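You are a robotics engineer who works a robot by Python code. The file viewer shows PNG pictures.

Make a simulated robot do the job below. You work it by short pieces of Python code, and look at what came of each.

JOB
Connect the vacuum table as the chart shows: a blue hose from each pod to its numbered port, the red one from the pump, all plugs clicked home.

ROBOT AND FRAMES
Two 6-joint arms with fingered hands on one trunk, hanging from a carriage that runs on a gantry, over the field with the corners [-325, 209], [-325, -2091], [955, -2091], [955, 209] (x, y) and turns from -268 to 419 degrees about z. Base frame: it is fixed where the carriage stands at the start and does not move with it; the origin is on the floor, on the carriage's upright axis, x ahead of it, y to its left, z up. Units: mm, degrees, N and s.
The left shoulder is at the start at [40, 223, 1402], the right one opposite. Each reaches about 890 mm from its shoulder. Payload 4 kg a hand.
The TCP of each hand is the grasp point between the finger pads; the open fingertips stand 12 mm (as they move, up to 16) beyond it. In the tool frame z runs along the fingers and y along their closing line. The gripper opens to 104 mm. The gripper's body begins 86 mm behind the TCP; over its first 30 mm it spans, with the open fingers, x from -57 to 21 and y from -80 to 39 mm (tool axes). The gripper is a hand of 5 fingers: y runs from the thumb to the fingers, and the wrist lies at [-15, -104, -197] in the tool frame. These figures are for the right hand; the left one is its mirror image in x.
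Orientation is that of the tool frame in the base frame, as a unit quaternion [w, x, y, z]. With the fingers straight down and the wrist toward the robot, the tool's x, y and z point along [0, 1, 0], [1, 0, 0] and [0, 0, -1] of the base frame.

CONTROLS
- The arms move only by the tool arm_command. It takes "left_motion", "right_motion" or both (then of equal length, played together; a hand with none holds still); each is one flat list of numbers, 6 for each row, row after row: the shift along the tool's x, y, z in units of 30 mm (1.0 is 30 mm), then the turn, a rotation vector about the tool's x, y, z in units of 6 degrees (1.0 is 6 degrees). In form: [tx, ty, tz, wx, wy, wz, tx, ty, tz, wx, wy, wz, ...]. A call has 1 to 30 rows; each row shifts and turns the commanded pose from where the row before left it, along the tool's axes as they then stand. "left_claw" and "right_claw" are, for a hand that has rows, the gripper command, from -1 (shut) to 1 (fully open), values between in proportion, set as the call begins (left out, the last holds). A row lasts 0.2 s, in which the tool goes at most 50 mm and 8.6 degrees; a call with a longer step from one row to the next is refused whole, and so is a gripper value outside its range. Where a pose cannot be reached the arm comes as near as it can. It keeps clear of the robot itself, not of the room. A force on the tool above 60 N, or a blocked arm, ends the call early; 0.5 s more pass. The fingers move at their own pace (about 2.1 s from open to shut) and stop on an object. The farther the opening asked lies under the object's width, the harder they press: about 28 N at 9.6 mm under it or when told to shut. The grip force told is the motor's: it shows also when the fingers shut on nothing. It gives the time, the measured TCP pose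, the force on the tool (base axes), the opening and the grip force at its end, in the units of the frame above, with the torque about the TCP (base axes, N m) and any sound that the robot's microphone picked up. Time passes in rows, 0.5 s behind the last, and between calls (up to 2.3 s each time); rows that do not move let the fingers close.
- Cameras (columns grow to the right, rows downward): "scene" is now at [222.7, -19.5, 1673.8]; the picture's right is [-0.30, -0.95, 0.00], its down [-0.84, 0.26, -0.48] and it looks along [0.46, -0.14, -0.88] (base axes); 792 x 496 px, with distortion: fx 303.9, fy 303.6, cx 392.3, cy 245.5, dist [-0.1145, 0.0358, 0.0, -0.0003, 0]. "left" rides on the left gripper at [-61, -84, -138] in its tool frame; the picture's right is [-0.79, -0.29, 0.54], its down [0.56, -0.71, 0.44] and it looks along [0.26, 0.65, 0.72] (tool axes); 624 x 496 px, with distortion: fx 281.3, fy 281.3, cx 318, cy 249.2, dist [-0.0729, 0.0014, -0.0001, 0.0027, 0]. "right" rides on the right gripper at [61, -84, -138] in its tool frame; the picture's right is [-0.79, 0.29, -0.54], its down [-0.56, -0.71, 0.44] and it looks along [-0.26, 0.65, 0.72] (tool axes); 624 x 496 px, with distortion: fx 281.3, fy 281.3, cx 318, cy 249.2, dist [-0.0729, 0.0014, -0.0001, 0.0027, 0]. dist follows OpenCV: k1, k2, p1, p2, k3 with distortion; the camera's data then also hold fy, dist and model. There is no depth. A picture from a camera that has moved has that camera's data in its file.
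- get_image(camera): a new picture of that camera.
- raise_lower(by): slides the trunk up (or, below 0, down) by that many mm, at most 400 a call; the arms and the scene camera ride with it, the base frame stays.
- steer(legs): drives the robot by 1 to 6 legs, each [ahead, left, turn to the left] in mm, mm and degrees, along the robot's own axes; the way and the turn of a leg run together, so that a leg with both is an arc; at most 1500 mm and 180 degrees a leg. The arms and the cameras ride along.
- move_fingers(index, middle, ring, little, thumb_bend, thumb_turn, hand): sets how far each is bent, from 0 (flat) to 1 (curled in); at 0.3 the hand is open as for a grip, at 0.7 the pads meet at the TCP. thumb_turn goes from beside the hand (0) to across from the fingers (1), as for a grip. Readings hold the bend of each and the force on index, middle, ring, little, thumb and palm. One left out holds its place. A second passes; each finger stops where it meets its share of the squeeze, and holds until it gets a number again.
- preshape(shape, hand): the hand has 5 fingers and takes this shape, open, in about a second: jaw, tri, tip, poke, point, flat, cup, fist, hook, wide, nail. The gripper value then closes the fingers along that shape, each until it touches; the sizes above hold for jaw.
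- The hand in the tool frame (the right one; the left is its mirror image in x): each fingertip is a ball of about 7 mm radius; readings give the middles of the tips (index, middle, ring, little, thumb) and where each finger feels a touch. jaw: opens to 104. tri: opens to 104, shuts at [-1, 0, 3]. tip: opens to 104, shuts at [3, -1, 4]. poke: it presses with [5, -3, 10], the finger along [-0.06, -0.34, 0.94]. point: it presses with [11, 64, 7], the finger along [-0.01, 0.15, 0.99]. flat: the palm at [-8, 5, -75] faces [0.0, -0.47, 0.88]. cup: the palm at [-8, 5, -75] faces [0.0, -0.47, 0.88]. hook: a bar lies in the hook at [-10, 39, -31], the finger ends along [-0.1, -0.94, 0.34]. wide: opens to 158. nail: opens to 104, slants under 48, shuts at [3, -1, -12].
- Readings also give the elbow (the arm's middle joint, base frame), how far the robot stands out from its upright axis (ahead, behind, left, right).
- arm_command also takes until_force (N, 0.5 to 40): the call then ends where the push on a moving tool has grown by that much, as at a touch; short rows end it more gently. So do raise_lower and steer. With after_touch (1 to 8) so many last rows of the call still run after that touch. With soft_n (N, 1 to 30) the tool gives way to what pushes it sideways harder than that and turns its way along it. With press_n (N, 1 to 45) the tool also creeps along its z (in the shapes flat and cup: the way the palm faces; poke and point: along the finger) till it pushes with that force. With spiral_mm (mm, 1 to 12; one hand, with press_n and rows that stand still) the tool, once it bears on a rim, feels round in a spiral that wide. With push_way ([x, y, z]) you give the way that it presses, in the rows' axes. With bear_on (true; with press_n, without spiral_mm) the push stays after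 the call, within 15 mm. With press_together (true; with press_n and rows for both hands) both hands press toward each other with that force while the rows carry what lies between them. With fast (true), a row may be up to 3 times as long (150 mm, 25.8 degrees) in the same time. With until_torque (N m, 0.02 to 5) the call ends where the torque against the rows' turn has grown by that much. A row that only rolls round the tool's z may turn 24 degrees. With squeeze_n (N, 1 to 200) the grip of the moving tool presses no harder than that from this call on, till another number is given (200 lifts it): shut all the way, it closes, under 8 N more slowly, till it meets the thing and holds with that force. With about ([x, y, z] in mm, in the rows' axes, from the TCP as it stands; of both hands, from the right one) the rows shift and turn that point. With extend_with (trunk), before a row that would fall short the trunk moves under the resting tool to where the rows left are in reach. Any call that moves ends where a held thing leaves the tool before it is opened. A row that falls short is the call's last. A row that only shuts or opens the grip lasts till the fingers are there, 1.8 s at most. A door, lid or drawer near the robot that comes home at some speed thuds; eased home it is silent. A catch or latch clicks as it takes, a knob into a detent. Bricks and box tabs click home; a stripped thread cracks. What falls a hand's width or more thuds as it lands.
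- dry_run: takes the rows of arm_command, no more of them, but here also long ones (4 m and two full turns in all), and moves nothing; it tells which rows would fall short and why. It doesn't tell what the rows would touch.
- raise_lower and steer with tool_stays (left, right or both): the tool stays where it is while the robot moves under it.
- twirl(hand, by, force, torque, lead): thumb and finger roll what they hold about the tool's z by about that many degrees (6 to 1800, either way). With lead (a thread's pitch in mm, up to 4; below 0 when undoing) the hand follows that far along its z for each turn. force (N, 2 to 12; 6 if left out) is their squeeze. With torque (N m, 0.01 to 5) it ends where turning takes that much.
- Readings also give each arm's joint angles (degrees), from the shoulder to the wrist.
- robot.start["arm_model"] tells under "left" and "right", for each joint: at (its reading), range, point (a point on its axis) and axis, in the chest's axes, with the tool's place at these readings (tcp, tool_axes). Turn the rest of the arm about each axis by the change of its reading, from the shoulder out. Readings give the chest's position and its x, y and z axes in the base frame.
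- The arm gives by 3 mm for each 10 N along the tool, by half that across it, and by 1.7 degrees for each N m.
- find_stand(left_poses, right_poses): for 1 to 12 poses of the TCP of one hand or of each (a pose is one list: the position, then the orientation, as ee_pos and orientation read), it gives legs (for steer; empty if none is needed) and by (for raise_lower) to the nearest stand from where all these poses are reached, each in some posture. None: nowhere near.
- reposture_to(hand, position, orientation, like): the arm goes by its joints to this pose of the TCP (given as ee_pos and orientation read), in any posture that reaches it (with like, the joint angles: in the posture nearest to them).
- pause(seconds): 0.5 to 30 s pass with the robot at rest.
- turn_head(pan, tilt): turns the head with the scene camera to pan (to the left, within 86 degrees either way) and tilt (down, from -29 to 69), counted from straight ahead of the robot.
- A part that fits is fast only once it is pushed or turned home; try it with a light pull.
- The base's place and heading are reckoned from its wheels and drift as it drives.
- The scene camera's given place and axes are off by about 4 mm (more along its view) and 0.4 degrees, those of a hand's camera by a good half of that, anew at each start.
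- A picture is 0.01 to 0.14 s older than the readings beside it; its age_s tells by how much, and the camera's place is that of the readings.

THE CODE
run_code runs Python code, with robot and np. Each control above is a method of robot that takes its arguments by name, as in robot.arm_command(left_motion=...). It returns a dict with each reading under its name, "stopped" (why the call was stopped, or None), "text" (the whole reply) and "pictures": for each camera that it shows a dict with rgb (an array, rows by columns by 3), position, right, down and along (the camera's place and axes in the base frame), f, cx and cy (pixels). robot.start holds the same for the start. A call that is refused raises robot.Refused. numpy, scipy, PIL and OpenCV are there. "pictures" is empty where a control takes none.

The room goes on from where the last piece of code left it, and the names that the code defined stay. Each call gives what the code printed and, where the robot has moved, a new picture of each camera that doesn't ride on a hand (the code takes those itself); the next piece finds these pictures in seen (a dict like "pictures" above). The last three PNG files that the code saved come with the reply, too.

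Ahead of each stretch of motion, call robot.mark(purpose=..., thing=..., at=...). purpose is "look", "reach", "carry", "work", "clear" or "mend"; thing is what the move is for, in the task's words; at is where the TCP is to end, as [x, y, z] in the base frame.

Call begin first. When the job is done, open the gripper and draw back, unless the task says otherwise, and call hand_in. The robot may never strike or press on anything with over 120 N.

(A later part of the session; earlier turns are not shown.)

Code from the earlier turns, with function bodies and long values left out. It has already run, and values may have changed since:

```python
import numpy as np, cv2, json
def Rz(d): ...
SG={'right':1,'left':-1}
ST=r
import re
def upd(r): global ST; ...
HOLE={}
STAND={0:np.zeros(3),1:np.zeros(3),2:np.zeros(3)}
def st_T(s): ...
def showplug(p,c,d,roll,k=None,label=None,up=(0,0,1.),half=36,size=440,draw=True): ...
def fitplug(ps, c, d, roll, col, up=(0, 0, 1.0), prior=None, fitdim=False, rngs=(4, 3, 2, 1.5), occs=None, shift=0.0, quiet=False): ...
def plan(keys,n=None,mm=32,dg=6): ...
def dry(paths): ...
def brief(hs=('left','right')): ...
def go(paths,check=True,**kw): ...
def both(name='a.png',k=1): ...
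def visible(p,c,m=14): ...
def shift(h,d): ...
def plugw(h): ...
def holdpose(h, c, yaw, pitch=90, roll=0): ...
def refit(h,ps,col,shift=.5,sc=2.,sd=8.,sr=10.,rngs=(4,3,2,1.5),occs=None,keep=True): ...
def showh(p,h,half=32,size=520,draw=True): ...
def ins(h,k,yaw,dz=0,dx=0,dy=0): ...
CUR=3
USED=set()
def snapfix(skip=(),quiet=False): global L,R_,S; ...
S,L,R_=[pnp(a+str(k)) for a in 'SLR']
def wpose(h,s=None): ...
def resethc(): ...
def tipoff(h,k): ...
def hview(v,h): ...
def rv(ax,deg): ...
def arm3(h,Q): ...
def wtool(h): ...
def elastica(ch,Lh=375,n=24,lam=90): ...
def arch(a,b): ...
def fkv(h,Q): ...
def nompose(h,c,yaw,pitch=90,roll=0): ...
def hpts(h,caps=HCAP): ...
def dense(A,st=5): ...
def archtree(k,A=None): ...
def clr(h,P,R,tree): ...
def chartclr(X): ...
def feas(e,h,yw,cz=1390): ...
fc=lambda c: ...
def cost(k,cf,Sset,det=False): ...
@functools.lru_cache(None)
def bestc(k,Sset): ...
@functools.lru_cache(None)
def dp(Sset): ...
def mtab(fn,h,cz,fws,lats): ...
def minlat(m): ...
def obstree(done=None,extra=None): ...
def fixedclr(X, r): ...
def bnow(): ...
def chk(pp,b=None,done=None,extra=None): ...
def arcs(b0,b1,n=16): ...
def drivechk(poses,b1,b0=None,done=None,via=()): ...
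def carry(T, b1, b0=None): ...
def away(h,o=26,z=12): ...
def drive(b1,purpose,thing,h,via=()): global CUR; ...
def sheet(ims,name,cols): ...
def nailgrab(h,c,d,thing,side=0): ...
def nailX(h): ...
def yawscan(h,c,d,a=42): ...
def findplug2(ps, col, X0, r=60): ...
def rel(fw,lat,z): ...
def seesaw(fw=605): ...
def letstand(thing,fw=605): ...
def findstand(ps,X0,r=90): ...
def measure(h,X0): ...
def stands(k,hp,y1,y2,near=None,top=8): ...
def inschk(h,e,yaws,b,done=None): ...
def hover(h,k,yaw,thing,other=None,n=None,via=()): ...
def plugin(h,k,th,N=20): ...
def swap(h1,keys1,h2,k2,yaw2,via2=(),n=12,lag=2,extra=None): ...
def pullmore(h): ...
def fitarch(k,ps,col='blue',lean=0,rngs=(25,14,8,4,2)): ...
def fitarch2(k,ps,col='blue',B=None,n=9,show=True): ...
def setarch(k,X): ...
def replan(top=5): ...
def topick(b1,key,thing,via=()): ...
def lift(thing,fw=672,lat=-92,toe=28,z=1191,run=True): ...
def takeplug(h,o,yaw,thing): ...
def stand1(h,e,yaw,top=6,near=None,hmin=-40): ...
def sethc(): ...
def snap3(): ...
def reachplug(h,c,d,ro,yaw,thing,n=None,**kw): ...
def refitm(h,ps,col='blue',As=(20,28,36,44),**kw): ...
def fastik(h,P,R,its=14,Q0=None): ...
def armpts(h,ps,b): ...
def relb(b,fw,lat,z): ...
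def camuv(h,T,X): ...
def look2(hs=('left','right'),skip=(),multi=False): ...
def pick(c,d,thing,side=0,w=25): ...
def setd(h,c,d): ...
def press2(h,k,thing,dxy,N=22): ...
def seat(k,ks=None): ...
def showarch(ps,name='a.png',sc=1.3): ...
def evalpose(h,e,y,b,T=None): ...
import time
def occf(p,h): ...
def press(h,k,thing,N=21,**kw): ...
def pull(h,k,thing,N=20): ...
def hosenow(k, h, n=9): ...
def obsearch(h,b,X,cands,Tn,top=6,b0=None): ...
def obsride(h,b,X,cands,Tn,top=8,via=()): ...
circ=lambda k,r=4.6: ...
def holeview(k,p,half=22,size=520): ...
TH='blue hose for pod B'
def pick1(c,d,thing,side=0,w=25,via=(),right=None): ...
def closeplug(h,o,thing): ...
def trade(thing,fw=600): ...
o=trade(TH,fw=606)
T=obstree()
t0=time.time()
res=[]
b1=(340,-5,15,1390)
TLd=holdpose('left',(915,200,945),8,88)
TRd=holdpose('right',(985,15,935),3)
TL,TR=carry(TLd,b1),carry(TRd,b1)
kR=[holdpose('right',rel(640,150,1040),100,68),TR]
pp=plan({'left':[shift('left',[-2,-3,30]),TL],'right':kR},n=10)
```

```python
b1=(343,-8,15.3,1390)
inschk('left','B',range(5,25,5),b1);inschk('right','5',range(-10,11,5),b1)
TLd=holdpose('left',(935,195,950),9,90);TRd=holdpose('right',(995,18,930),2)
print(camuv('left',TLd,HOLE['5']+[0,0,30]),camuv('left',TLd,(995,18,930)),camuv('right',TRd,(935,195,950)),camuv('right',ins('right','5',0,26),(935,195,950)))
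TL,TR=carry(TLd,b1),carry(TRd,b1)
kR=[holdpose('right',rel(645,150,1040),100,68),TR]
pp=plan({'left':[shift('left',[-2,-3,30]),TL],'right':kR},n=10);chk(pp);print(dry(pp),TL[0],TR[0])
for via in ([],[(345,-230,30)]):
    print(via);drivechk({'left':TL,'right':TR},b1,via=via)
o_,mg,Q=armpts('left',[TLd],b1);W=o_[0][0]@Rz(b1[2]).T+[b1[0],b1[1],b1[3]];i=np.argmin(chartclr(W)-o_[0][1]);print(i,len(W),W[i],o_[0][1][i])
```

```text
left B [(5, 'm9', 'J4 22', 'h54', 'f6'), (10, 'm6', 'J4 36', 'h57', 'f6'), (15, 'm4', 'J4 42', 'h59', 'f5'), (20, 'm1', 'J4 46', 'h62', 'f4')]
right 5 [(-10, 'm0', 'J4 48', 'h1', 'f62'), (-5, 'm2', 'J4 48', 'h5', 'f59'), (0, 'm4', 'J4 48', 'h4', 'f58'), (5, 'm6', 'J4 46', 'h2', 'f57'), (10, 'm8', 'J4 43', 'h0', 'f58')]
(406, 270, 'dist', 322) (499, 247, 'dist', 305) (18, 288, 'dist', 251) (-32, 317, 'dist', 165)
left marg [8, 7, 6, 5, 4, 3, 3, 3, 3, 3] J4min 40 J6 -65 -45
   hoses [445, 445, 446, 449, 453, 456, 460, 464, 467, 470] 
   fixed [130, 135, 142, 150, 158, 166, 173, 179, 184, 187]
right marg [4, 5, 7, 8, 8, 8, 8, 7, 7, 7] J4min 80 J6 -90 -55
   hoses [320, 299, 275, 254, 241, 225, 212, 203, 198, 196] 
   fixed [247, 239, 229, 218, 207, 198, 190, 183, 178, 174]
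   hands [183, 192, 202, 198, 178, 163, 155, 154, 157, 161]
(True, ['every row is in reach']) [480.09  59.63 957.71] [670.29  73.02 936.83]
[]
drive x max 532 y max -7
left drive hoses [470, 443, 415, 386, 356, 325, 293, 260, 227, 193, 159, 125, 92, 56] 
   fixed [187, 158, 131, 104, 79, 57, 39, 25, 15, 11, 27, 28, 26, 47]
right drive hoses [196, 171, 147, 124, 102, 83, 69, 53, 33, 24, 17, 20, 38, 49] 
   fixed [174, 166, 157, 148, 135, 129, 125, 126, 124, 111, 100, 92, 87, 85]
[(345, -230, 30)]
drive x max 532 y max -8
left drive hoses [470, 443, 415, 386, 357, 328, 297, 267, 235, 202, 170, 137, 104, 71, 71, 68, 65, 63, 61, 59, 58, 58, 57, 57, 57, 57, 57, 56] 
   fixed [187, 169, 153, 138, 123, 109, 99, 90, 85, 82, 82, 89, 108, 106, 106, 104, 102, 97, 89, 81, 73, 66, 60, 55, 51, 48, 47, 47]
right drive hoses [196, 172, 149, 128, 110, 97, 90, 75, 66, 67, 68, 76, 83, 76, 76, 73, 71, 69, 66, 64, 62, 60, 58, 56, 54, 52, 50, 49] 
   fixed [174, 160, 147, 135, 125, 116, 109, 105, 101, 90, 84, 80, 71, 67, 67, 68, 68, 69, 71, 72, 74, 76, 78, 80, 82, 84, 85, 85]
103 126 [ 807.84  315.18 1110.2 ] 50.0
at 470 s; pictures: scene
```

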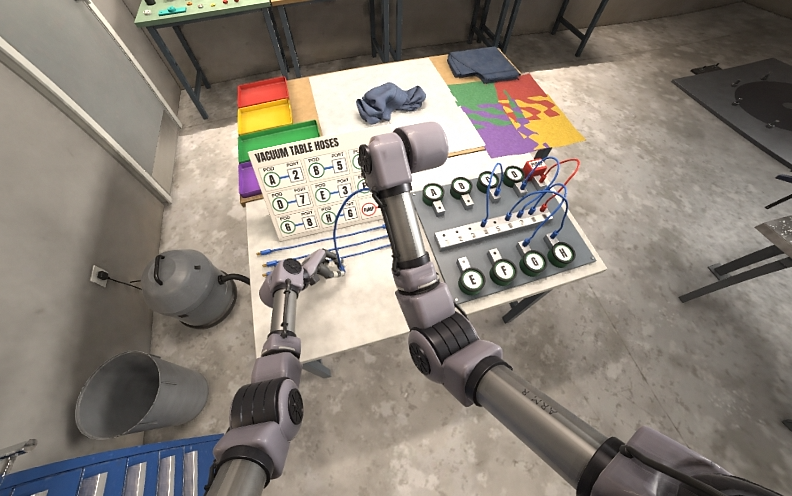

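```python
robot.mark(purpose='carry',thing=TH,at=TR[0].round(0).tolist())
r=go(pp,check=False);r=drive(b1,'carry',TH,'right',[(345,-230,30)]);print(r['stopped'])
def look3(hs=('left','right'),skip=()):
    resethc();snapfix(skip=skip);sethc();ims=[]
    for h in hs:
        own,oth=(R_,L) if h=='right' else (L,R_);o_='left' if h=='right' else 'right'
        c,d,u=plugw(h);vis=visible(oth,c,12);ps=[own,oth] if vis else [own];oc=[occf(own,h),occf(oth,o_)][:1+vis]
        refit(h,ps,'blue',occs=oc,shift=.3,**(dict(sc=3.,sd=8,sr=20,rngs=(5,4,3,2,1.5)) if vis else dict(sc=1.5,sd=3,sr=8)))
        p2=oth if vis else S
        ims+=[showh(own,h,size=480),showh(own,h,size=480,draw=False),showh(p2,h,size=480),showh(p2,h,size=480,draw=False)]
    sheet(ims,'a.png',4);both('b.png',1.3)
look2=lambda hs=('left','right'),skip=(),multi=False:look3(hs,skip)
look3()
```

```text
left err [1.2 0.4 0.9] 0.5 deg
right err [0.9 1.  0.6] 0.2 deg
>> left joints allow a turn about the tool's z of: [60.0, -10.0]
>> right joints allow a turn about the tool's z of: [110.0, -80.0]
left P [481.3  60.  958.6] F [0.0, 0.4, 0.6] w 7.7 g 12.1 tips [-6.0, 10.3, 5.4] [0.5, -13.1, 3.4] ff [7.8, 3.6, 0.0, 0.1, 11.3, 0.0] q [26.9, -11.4, 0.0, 75.5, 24.7, -65.5, 6.2]
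right P [671.2  74.  937.4] F [-0.7, -0.2, 0.2] w 6.5 g 17.4 tips [6.1, 11.0, 4.6] [0.1, -12.1, 3.2] ff [10.7, 6.0, 0.0, 0.1, 16.0, 0.0] q [20.5, -4.8, 0.0, 80.8, 16.5, -55.3, 21.2]
[ 356.4  -12.6   14.5 1390.9]
None
S160 n [-0.03 -0.04  0.2   0.01 -0.   -0.01] {'1': 0.1, '2': 0.0, '3': 0.0, '5': 0.1, 'B': 0.1, 'E': 0.1, 'F': 0.0}
L160 n [-0.48 -0.54 -1.49 -0.03 -0.12 -0.15] {'2': 0.1, '3': 0.1, '5': 0.2, 'E': 0.0, 'F': 0.1}
R160 n [-0.15 -0.49  0.5   0.01 -0.05 -0.02] {'3': 0.1, '5': 0.1, 'A': 0.1, 'B': 0.2, 'F': 0.1}
c [950.89 180.21 950.87] d [-0.04 -0.07 -1.  ] roll -6 n [31, 56] sd [0.2 0.2 0.2 0.3 0.5 0.7] rms 0.62 [-0.   0.   0.1 -0. ]
left in hand [2.4 0.2 7.4] [ 0.57 -0.04  0.82] [-0.77  0.33  0.55]
c [1007.55    5.27  932.96] d [-0.07 -0.   -1.  ] roll 2 n [33, 44] sd [0.2 0.2 0.3 0.5 0.4 1.5] rms 0.71 [ 0.1  0.1 -0.2 -0. ]
right in hand [-2.1 -0.8  6.5] [-0.57 -0.09  0.81] [-0.17 -0.96 -0.23]
at 477 s; pictures: scene, a.png, b.png
```

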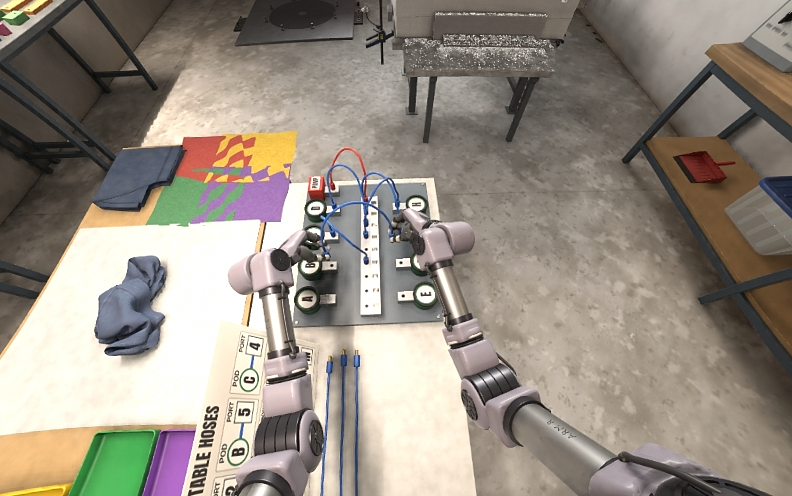

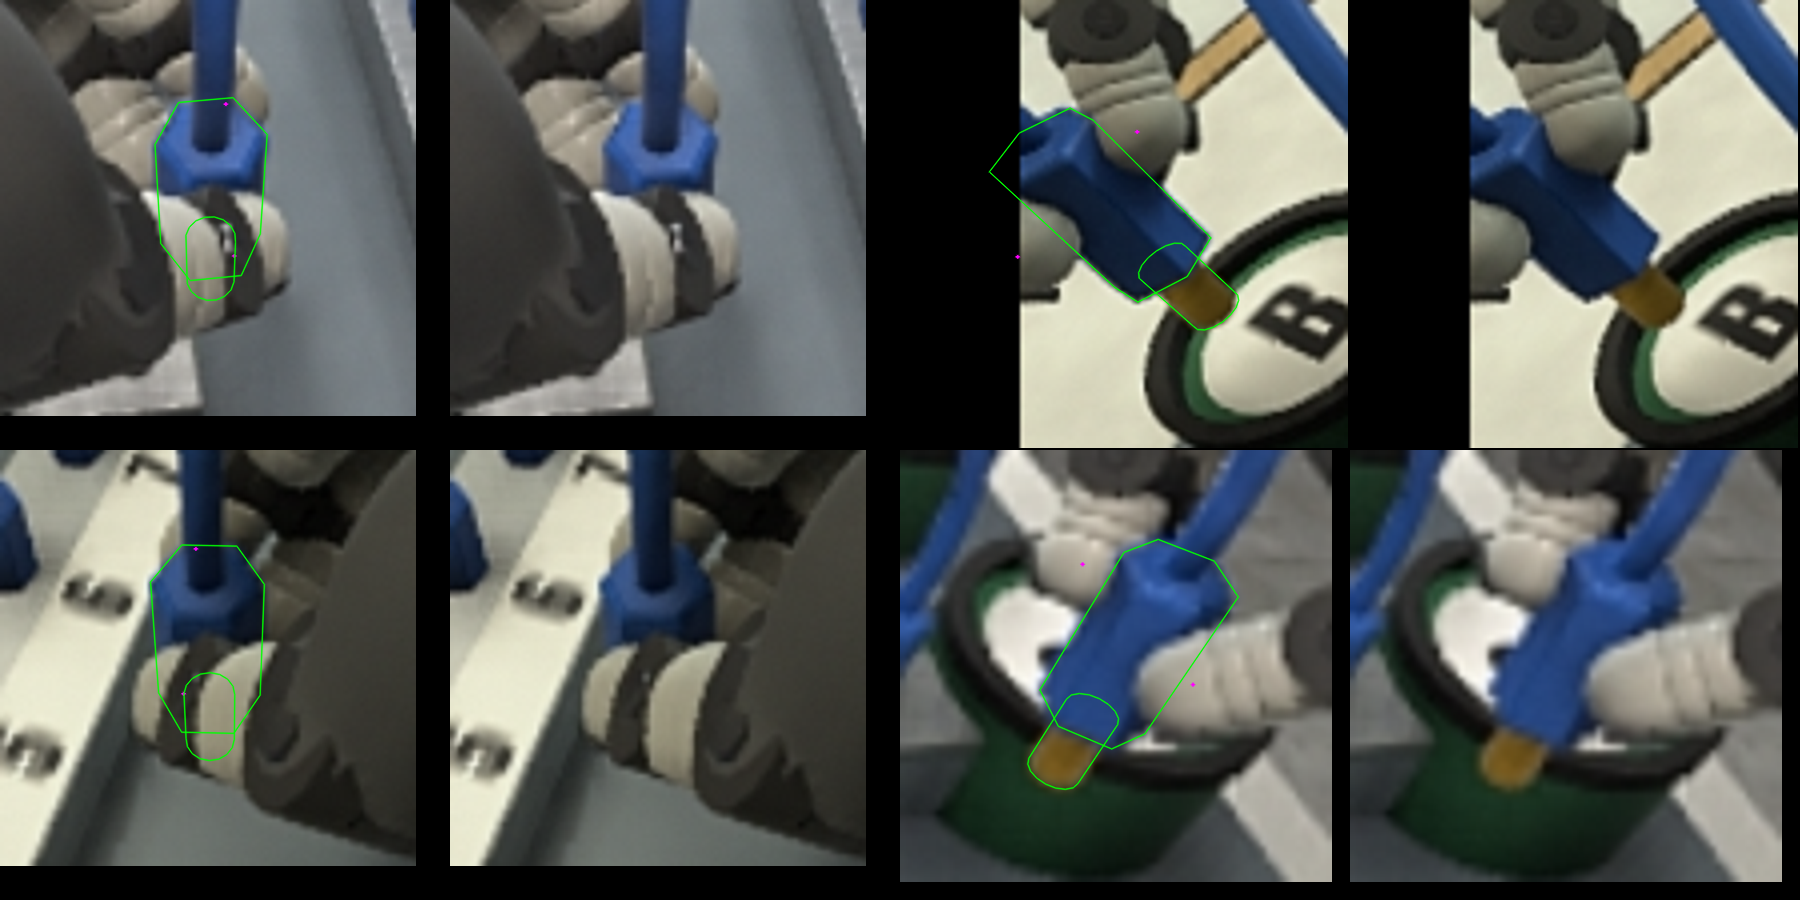

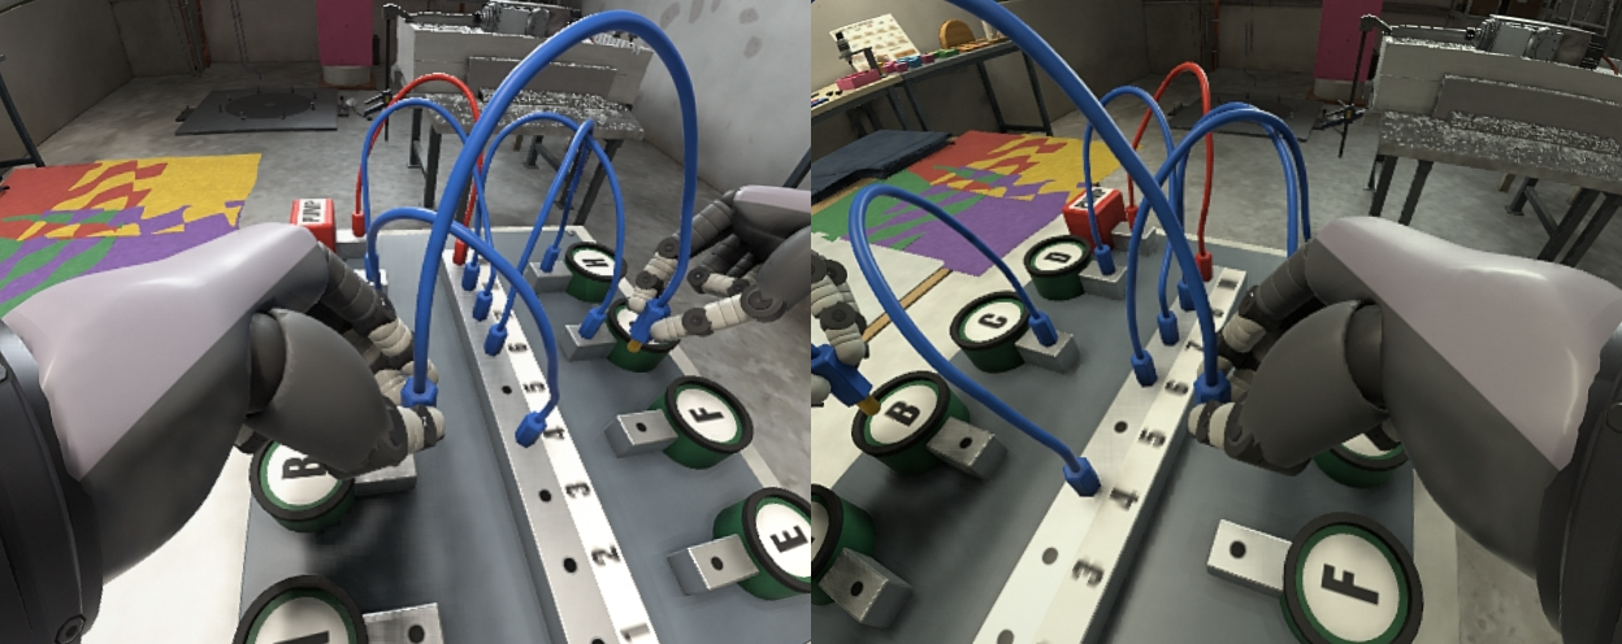

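```python
b=bnow();inschk('left','B',range(0,25,5),b);inschk('right','5',range(-10,11,5),b)
def hover(h,k,yaw,thing,other=None,n=None,via=(),run=True,sq=24):
    T=ins(h,k,yaw,dz=13.6+12);ks={h:list(via)+[T]}
    if other: ks['left' if h=='right' else 'right']=other
    pp=plan(ks,n=n)
    if len(pp[h])<5: pp=plan(ks,n=5)
    chk(pp)
    if not run: print(dry(pp));return
    robot.mark(purpose='carry',thing=thing,at=T[0].round(0).tolist())
    r=go(pp,squeeze_n=sq)
    if r: look3([h],skip=(k,));print('tip',tipoff(h,k))
    return r
hover('right','5',-1,'blue plug to port 5',via=[holdpose('right',(1019,55,897),0)],n=6,run=False)
```

```text
left B [(0, 'm9', 'J4 37', 'h49', 'f10'), (5, 'm6', 'J4 44', 'h53', 'f9'), (10, 'm4', 'J4 49', 'h57', 'f7'), (15, 'm1', 'J4 52', 'h59', 'f6'), (20, 'm0', 'J4 54', 'h62', 'f5')]
right 5 [(-10, 'm-3', 'J4 49', 'h0', 'f63'), (-5, 'm-1', 'J4 51', 'h4', 'f61'), (0, 'm0', 'J4 51', 'h6', 'f59'), (5, 'm3', 'J4 50', 'h3', 'f58'), (10, 'm5', 'J4 48', 'h1', 'f59')]
right marg [6, 5, 3, 2, 1, 0] J4min 59 J6 -53 -34
   hoses [33, 29, 32, 21, 12, 7] 
   fixed [83, 75, 68, 67, 71, 75]
(True, ['every row is in reach'])
at 477 s; pictures: scene
```

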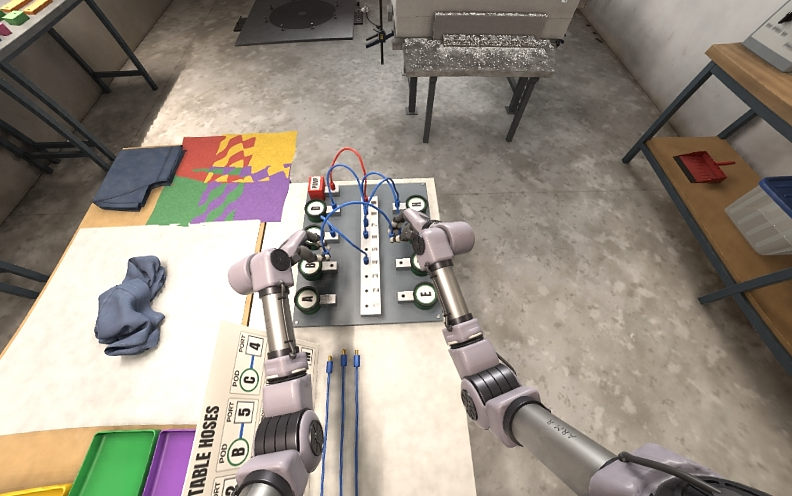

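```python
hover('right','5',6,'blue plug to port 5',via=[holdpose('right',(1019,55,897),4)],n=6,sq=21);
```

```text
right marg [6, 6, 5, 4, 4, 4] J4min 59 J6 -53 -38
   hoses [32, 28, 30, 20, 10, 3] 
   fixed [82, 74, 68, 67, 70, 74]
right err [-0.6  0.7 -0.1] 0.4 deg
>> right joints allow a turn about the tool's z of: [80.0, -50.0]
right P [1020.    82.8  886.7] F [-0.6, -0.2, -0.5] w 6.4 g 21.2 tips [6.8, 10.9, 3.6] [-0.1, -12.0, 3.9] ff [12.1, 6.8, 0.1, 0.1, 18.1, 0.1] q [27.2, -10.7, 0.0, 59.4, 17.7, -38.4, 10.9]
S161 n [-0.05 -0.03  0.14  0.01 -0.    0.01] {'1': 0.0, '2': 0.0, '3': 0.0, 'B': 0.1, 'E': 0.0}
L161 n [-0.56 -0.45 -1.12 -0.05 -0.09 -0.15] {'2': 0.1, '3': 0.1, 'E': 0.1, 'F': 0.2}
R161 n [ 0.48 -2.17  0.44  0.14 -0.24 -0.35] {'B': 0.1, 'F': 0.1}
c [1019.24   84.63  880.87] d [ 0.03 -0.01 -1.  ] roll 3 n [31, 35] sd [0.3 0.2 0.4 0.5 0.4 1.6] rms 0.55 [ 0.  -0.2  0.1  0.3]
right in hand [-2.4 -1.   5.9] [-0.59 -0.07  0.81] [-0.14 -0.97 -0.19]
tip (array([-0.3,  0.2, 12.7]), array([ 0.03, -0.01, -1.  ]))
at 479 s; pictures: scene, a.png, b.png
```

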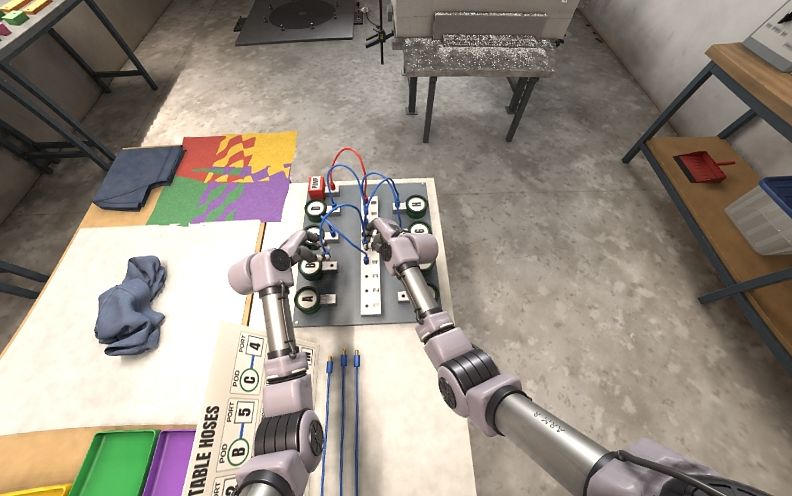

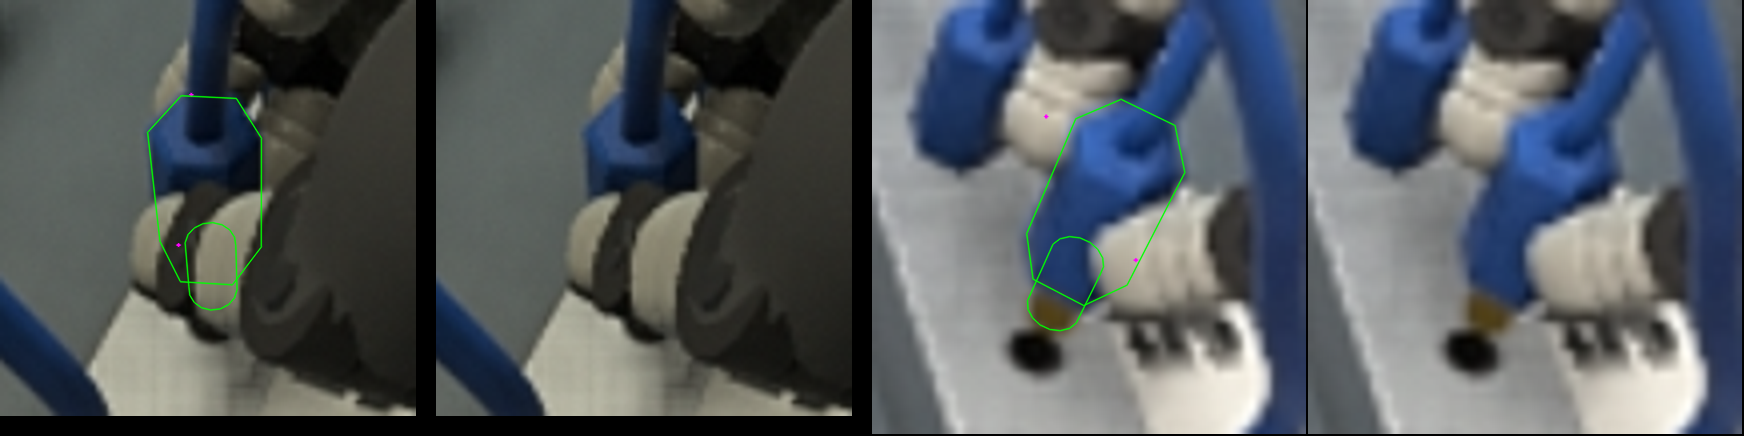

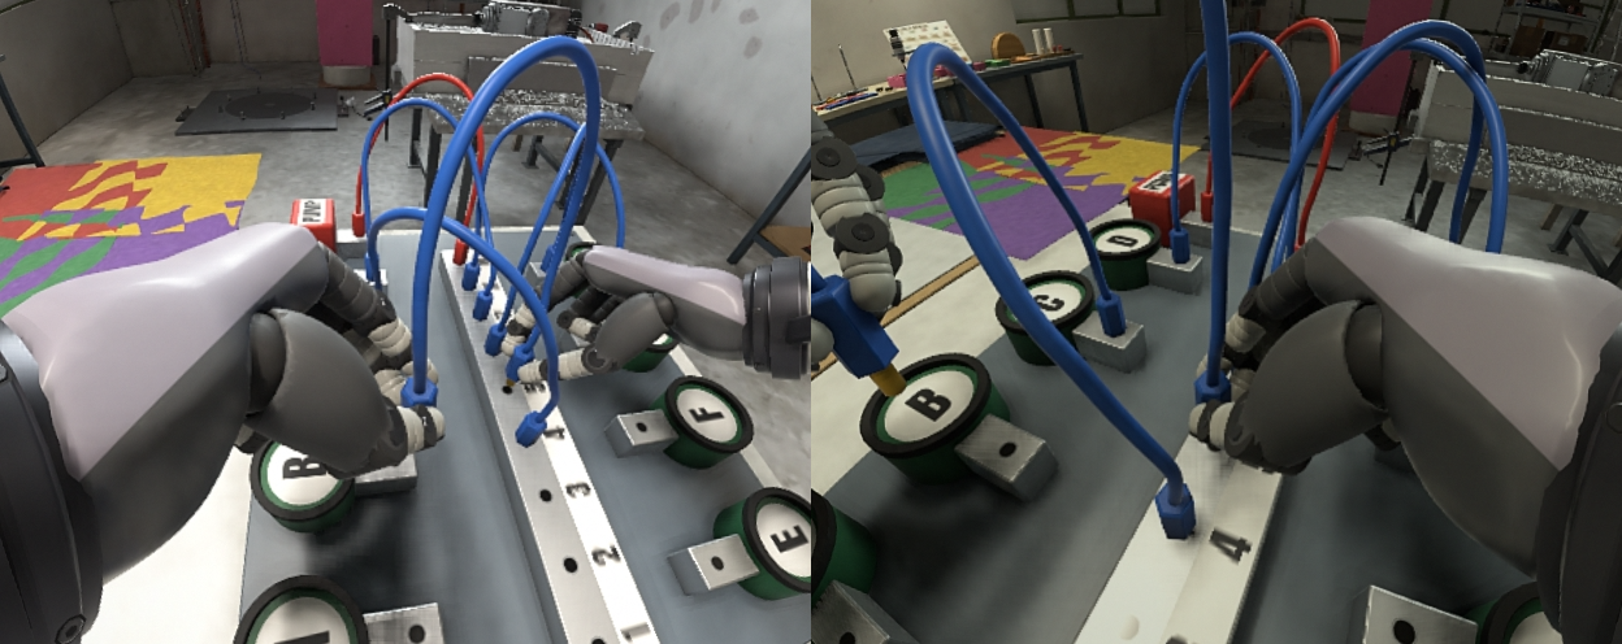

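```python
ok=plugin('right','5','the blue plug in port 5',N=21);print(ok)
```

```text
STOPPED: stopped in row 7 (right hand): the force on the tool changed by as much as was asked; the commanded pose now lies on the row's line, as far along as the tool got
right err [ 2.3 -0.1  7.2] 0.4 deg
>> right joints allow a turn about the tool's z of: [70.0, -30.0]
>> stopped in row 7 (right hand): the force on the tool changed by as much as was asked; the commanded pose now lies on the row's line, as far along as the tool got
right P [1023.1   82.6  866.6] F [-0.9, 0.0, 0.6] w 6.0 g 21.3 tips [5.9, 11.0, 3.6] [1.4, -13.4, 2.6] ff [12.6, 6.4, 0.0, 0.1, 19.5, 0.0] q [29.4, -9.6, 0.0, 52.8, 21.6, -35.2, 8.5]
tip (array([ 2.6, -0.1, -7.8]), array([ 0.01, -0.01, -1.  ]))
side [-0.9  0.   0.6] [-2.5 -0.4]
right P [1025.    81.9  866.3] F [-4.7, -0.4, 18.7] w 7.0 g 20.6 tips [5.9, 11.0, 3.6] [2.1, -11.3, 3.5] ff [11.4, 8.5, 0.0, 0.0, 26.2, 0.0] q [29.6, -9.3, 0.0, 52.0, 23.5, -34.5, 7.0]
tip (array([ 4.5, -0.5, -8.2]), array([ 0.01,  0.  , -1.  ]))
False
at 482 s; pictures: scene, a.png
```

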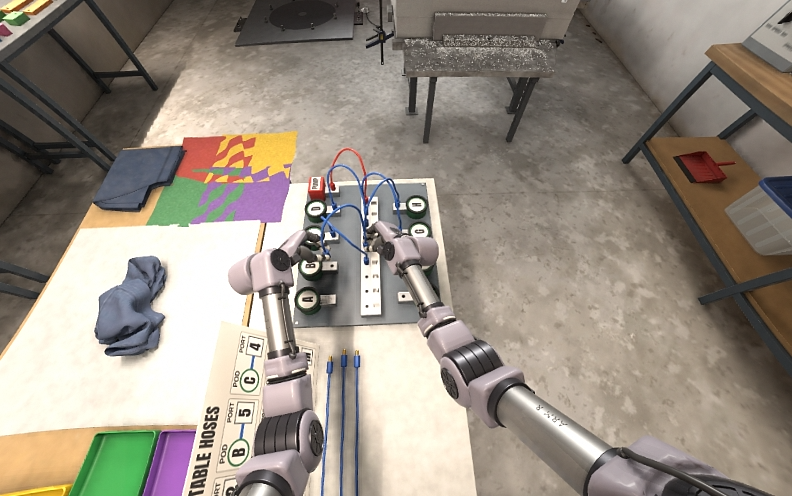

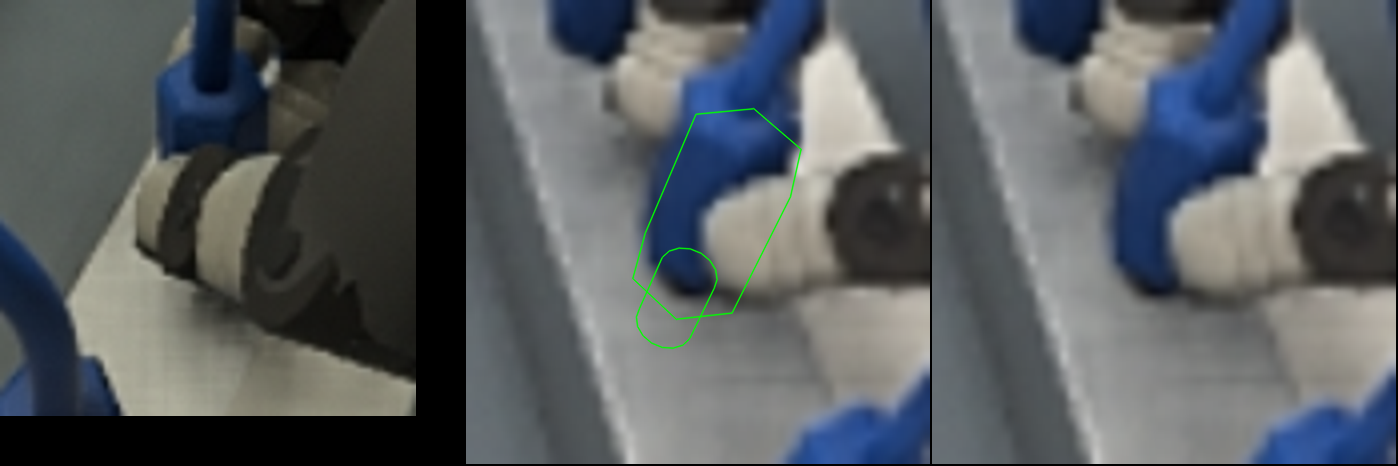

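```python
def press(h,k,thing,N=21,**kw):
    P,R=wpose(h);A,_=st_T(STAND[CUR]);F=A@np.array(ST[h+'_contact_force']);z=R[:,2];o=tipoff(h,k)[0]
    u=(P-rel(40,SG[h]*223,0))[:2];rho=np.linalg.norm(u);u/=rho
    dxy=0.2*F[:2]-0.6*o[:2]+(z[:2]*0.05*(-z[2])-0.17*(rho/600)*u)*max(0,N-F[2])
    n=np.linalg.norm(dxy);dxy=dxy*min(1,5.5/max(n,1e-6));print('side',F.round(1),dxy.round(1))
    return press2(h,k,thing,dxy,N)
th='the blue plug in port 5'
ok=press2('right','5',th,np.array([-4.2,0.2]),22);print(ok)
if ok: print(pull('right','5',th));USED.add('5')
seat('5')
```

```text
right P [1021.    83.1  860.7] F [-1.3, -0.5, 19.4] w 7.0 g 21.2 tips [7.2, 12.0, 4.2] [2.3, -10.5, 2.0] ff [12.3, 9.9, 0.0, 0.1, 24.2, 0.1] q [29.0, -9.4, 0.0, 52.4, 23.6, -34.1, 6.6]
tip (array([  0.7,   0.7, -13.7]), array([ 0.02,  0.  , -1.  ]))
False
at 483 s; pictures: scene, a.png
```

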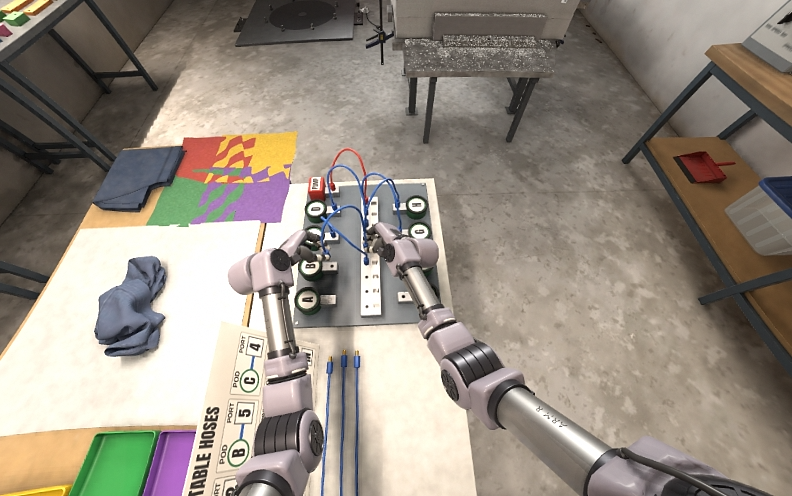

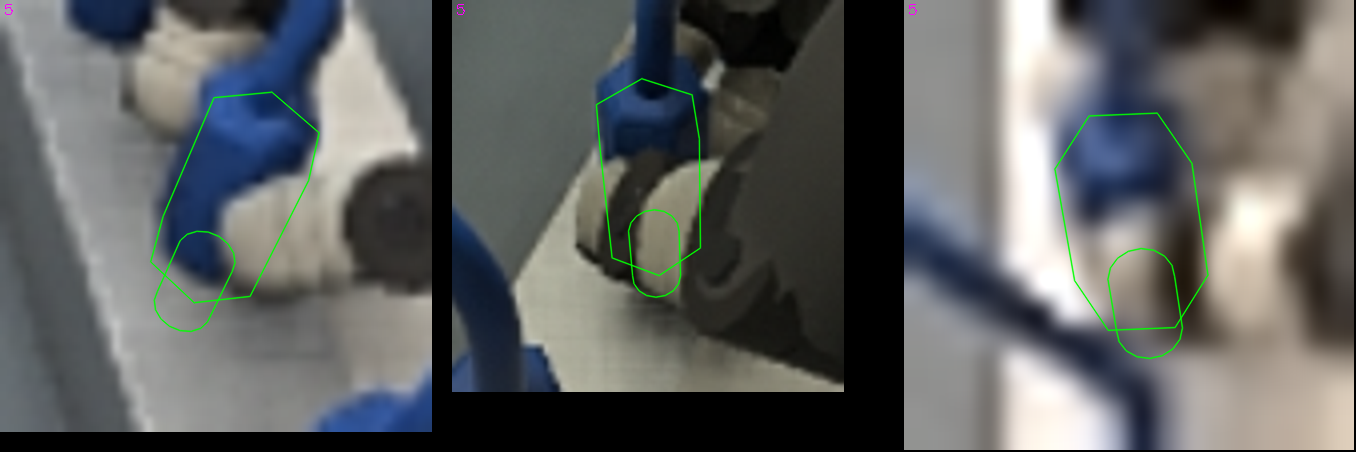

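```python
def press2(h,k,thing,dxy,N=22,sq=200,n=3):
    P,R=wpose(h);w=(R.T@np.array([0,0,-1.])).tolist()
    sh=R.T@np.r_[dxy,0.]/30/2
    rows=list(np.r_[sh,0,0,0])*2+[0.]*6*n
    robot.mark(purpose='work',thing='press home '+thing,at=(P+np.r_[dxy,-3]).round(0).tolist())
    r=upd(robot.arm_command(**{h+'_motion':[float(x) for x in rows]},press_n=N,push_way=w,squeeze_n=sq));brief([h]);print('tip',tipoff(h,k),ST.get(h+'_touch'))
    for l in r['text'].split('\n'):
        if not re.match(r'(left|right|time_s|trunk travel|robot x|stands out|chest|head pan)',l): print('>>',l)
    return 'heard' in r['text']
ok=press2('right','5',th,np.array([-1.5,0.]),24);print(ok)
if ok: print(pull('right','5',th));USED.add('5')
seat('5')
```

```text
right P [1020.    81.3  862. ] F [-2.9, -1.1, 25.2] w 7.0 g 27.9 tips [7.2, 12.0, 4.2] [3.4, -10.3, 2.0] ff [15.3, 13.2, 0.0, 0.1, 32.6, 0.0] q [28.9, -9.3, 0.0, 52.3, 24.0, -33.7, 6.2]
tip (array([ -0.2,  -1. , -12.5]), array([ 0.02,  0.01, -1.  ])) [[6.0, 10.1, 4.5], [-6.0, 6.7, 11.8], None, None, [3.4, -6.2, 3.3]]
False
at 484 s; pictures: scene, a.png
```

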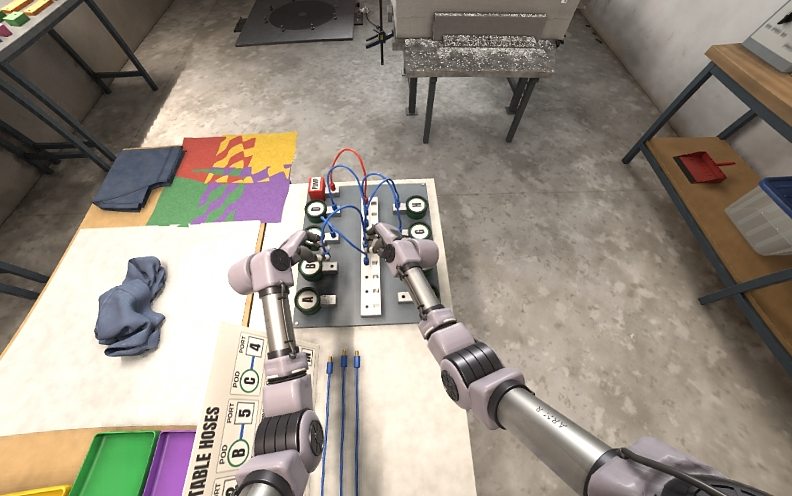

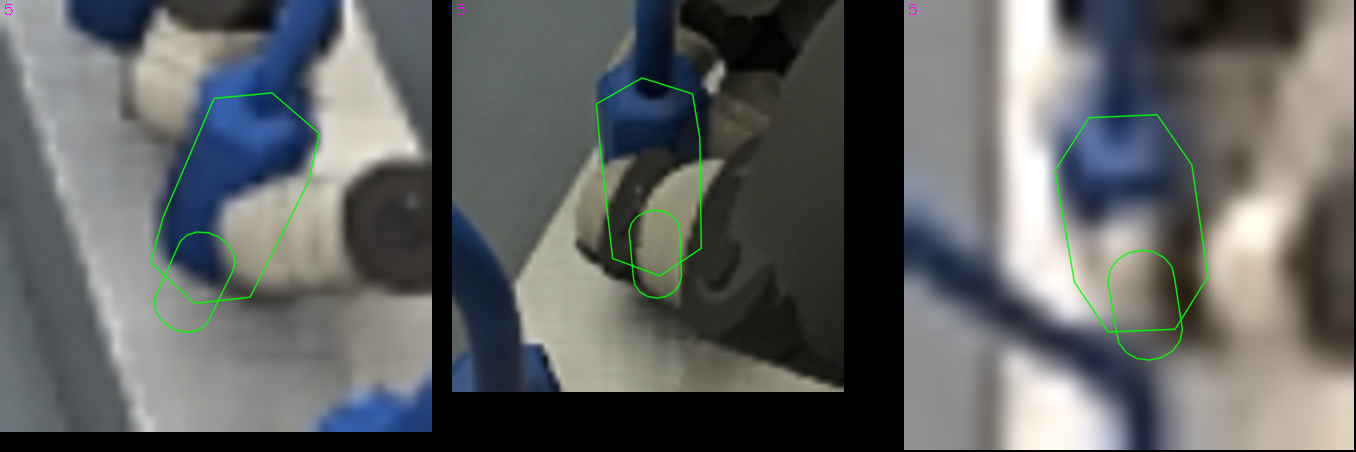

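```python
def fitseat(k,h,z0=3,ps=None,show=True):
    ps=ps or [L,R_];oc=[occf(p,h) for p in ps];c0=HOLE[k]+[0,0,14.2+z0];c_,d_,u_=plugw(h)
    def pr(cc,dd,rr):
        t=(HOLE[k][2]-3-cc[2])/dd[2];return np.r_[((cc+dd*t)[:2]-HOLE[k][:2])/.6,dd[:2]/np.radians(10)]
    c,d,ro=fitplug(ps,c0,[0,0,-1],0,'blue',up=u_,prior=pr,rngs=(4,3,2,1.5),occs=oc,shift=.3)
    print('centre off',(c-HOLE[k]-[0,0,14.2]).round(1),'top off',(c-d*14.2-HOLE[k]-[0,0,28.4]).round(1),'tilt',np.degrees(np.arccos(-d[2])).round(1))
    if show: sheet([showplug(p,c,d,ro,up=u_,size=560,half=26) for p in ps],'a.png',2)
    return c,d,ro,u_
o5=fitseat('5','right');print(ST['right_moment'],ST['right_contact_force'],ST.get('right_mean force'))
P,R=wpose('right');print([(P+R@np.array(t)-HOLE['5']).round(1) for t in ST['right_fingertips']])
```

```text
c [1022.01   84.07  858.53] d [-0.07 -0.01 -1.  ] roll 4 n [13, 34] sd [0.3 0.2 0.4 0.5 0.8 1.3] rms 0.39 [-0.1  0.1  0.1 -0.1]
centre off [1.8 0.  3.9] top off [2.7 0.2 3.9] tilt 3.8
[0.12, -0.07, 0.04] [-2.9, -1.1, 25.2] [-2.75, -0.41, 23.33]
[array([11.8,  6.6, 23.5]), array([11.1, -7.7, 12.5]), array([ -0.2, -63.7,  56.4]), array([ -0.6, -80. ,  51.8]), array([-9.8, -0. , 20.9])]
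at 484 s; pictures: a.png
```

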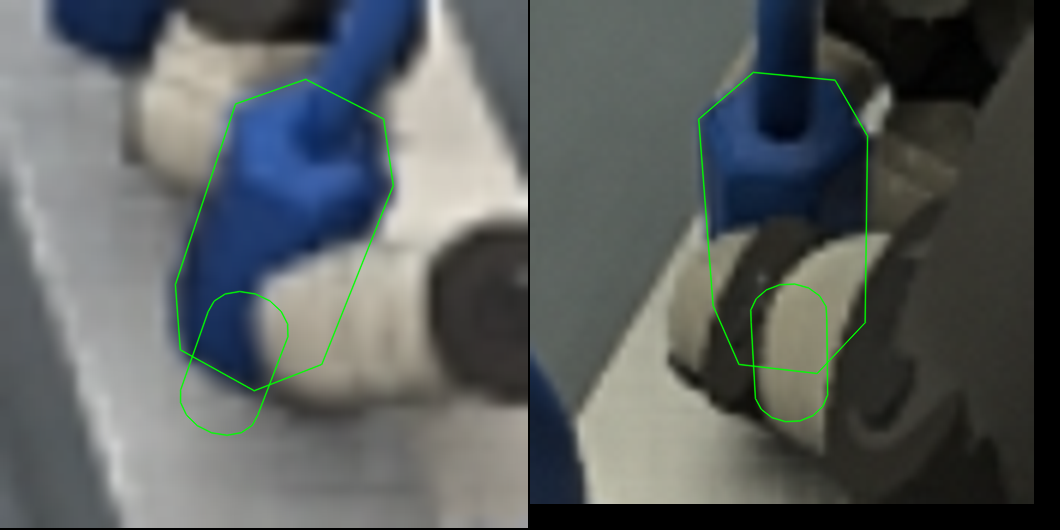

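```python
ok=press2('right','5',th,np.array([-3.2,0.]),22);print(ok)
if ok: print(pull('right','5',th));USED.add('5')
seat('5')
```

```text
heard snap
right P [1019.5   80.7  859.1] F [-0.2, -0.5, 23.0] w 6.5 g 28.3 tips [6.7, 13.0, 4.5] [2.3, -10.0, 1.9] ff [15.9, 15.6, 0.1, 0.0, 29.5, 0.0] q [28.5, -9.4, 0.0, 52.1, 24.3, -33.0, 5.8]
tip (array([ -0.7,  -1.6, -15.4]), array([ 0.02,  0.01, -1.  ])) [[6.1, 9.6, 4.5], [-8.0, 7.3, 10.6], None, None, [1.7, -6.4, 3.7]]
>> heard: snap
True
right err [ -4.1  -0.7 -11.8] 0.7 deg
>> right joints allow a turn about the tool's z of: [70.0, -30.0]
right P [1017.4   81.   860.1] F [6.8, 0.7, -0.6] w 6.0 g 28.3 tips [6.7, 12.7, 4.6] [0.4, -9.8, 2.6] ff [16.5, 15.5, 0.1, 0.0, 22.4, 0.0] q [28.0, -9.7, 0.0, 53.2, 22.5, -33.8, 7.4]
right err [-0.5  0.1 -1.4] 0.1 deg
>> right joints allow a turn about the tool's z of: [70.0, -30.0]
right P [1016.9   81.1  860.5] F [7.6, 1.3, -2.1] w 6.0 g 27.8 tips [6.7, 12.7, 4.6] [0.4, -9.8, 2.6] ff [16.4, 15.9, 0.0, 0.1, 21.8, 0.0] q [28.0, -9.8, 0.0, 53.3, 22.3, -34.0, 7.6]
tip (array([ -3.6,  -1.4, -14. ]), array([ 0.01, -0.  , -1.  ]))
-2.1
at 487 s; pictures: scene, a.png
```

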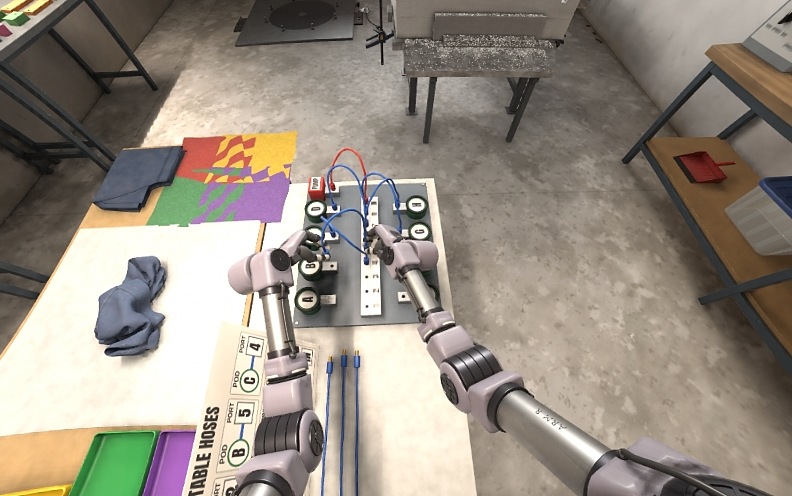

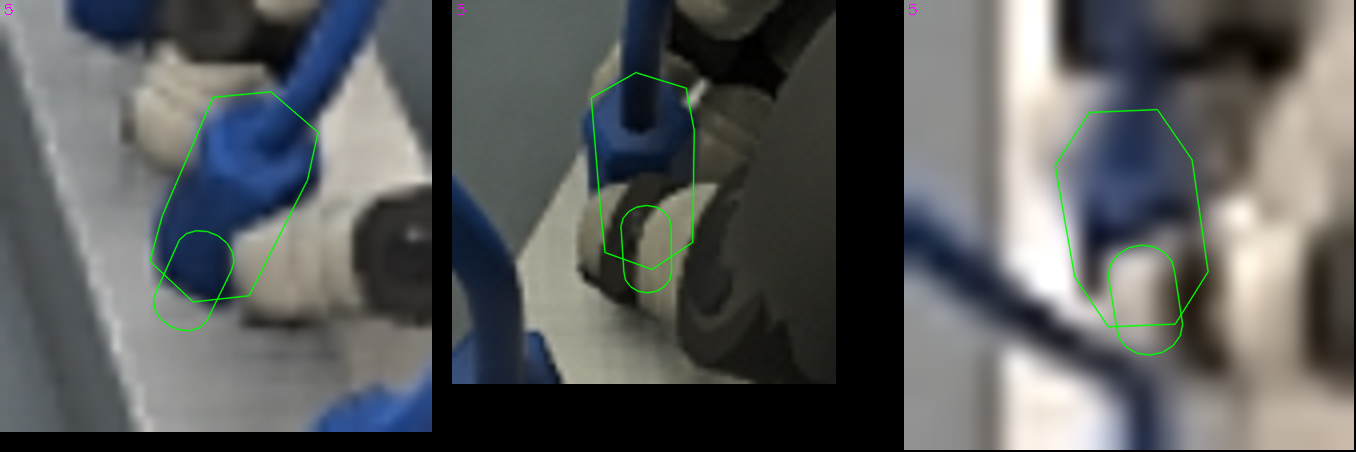

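```python
def outk(h):
    P,R=wpose(h);u=(P-rel(40,SG[h]*223,0))[:2];rho=np.linalg.norm(u);return u/rho*0.29*(rho/600)**1.5
def press(h,k,thing,N=21,**kw):
    P,R=wpose(h);A,_=st_T(STAND[CUR]);F=A@np.array(ST[h+'_contact_force']);z=R[:,2];o=tipoff(h,k)[0]
    dxy=0.25*F[:2]-0.6*o[:2]-outk(h)*max(0,N-F[2])
    n=np.linalg.norm(dxy);dxy=dxy*min(1,8/max(n,1e-6));print('side',F.round(1),dxy.round(1))
    return press2(h,k,thing,dxy,N)
def press2(h,k,thing,dxy,N=22,sq=200,n=3):
    P,R=wpose(h);w=(R.T@np.array([0,0,-1.])).tolist();m=3 if np.linalg.norm(dxy)>4 else 2
    sh=R.T@np.r_[dxy,0.]/30/m
    rows=list(np.r_[sh,0,0,0])*m+[0.]*6*n
    robot.mark(purpose='work',thing='press home '+thing,at=(P-[0,0,5]).round(0).tolist())
    r=upd(robot.arm_command(**{h+'_motion':[float(x) for x in rows]},press_n=N,push_way=w,squeeze_n=sq));brief([h]);print('tip',tipoff(h,k),ST.get(h+'_touch'))
    for l in r['text'].split('\n'):
        if not re.match(r'(left|right|time_s|trunk travel|robot x|stands out|chest|head pan)',l): print('>>',l)
    return 'heard' in r['text']
def pull(h,k,thing,N=20):
    P,R=wpose(h);A,_=st_T(STAND[CUR]);F=A@np.array(ST[h+'_contact_force']);dz=F[2]*.5+3.
    dl=np.r_[F[:2]*0.3+outk(h)*(F[2]+3),dz]
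    robot.mark(purpose='work',thing='light pull on '+thing,at=(P+[0,0,2]).round(0).tolist())
    r=go({h:[(P+dl*t,R) for t in(.45,.8,1)]},check=False);f=ST[h+'_contact_force'][2]
    if f>-2: f=pullmore(h)
    print('tip',tipoff(h,k));return f
XB=hosenow('5','left')
P,R=wpose('right');ob=nompose('right',(985,5,925),25,86);print(camuv('right',ob,HOLE['B']+[0,0,30]))
aw=away('right',28,12);aw=(aw[0]+[5,0,0],aw[1])
pp=swap('right',[aw,nompose('right',(1012,30,897),10,88),ob],'left','B',3,[holdpose('left',(962,192,912),5)],n=9,lag=2)
pp['right'][0]=pp['right'][1]=(P+[4,0,0],R);print(dry(pp))
```

```text
(170, 243, 'dist', 325)
right marg [4, 4, 5, 6, 7, 8, 9, 11, 12, 13, 14] J4min 53 J6 -64 -34
   hoses [6, 6, 10, 11, 13, 21, 29, 35, 42, 48, 52] 
   fixed [57, 57, 51, 45, 41, 49, 59, 69, 76, 78, 78]
left marg [2, 2, 2, 2, 3, 4, 5, 5, 6, 7, 8] J4min 53 J6 -65 -52
   hoses [34, 34, 34, 34, 38, 42, 46, 49, 51, 52, 52] 
   fixed [67, 67, 67, 67, 64, 61, 58, 49, 37, 29, 24]
   hands [114, 114, 123, 132, 143, 143, 145, 149, 153, 156, 157]
(True, ['every row is in reach'])
at 487 s; pictures: scene
```

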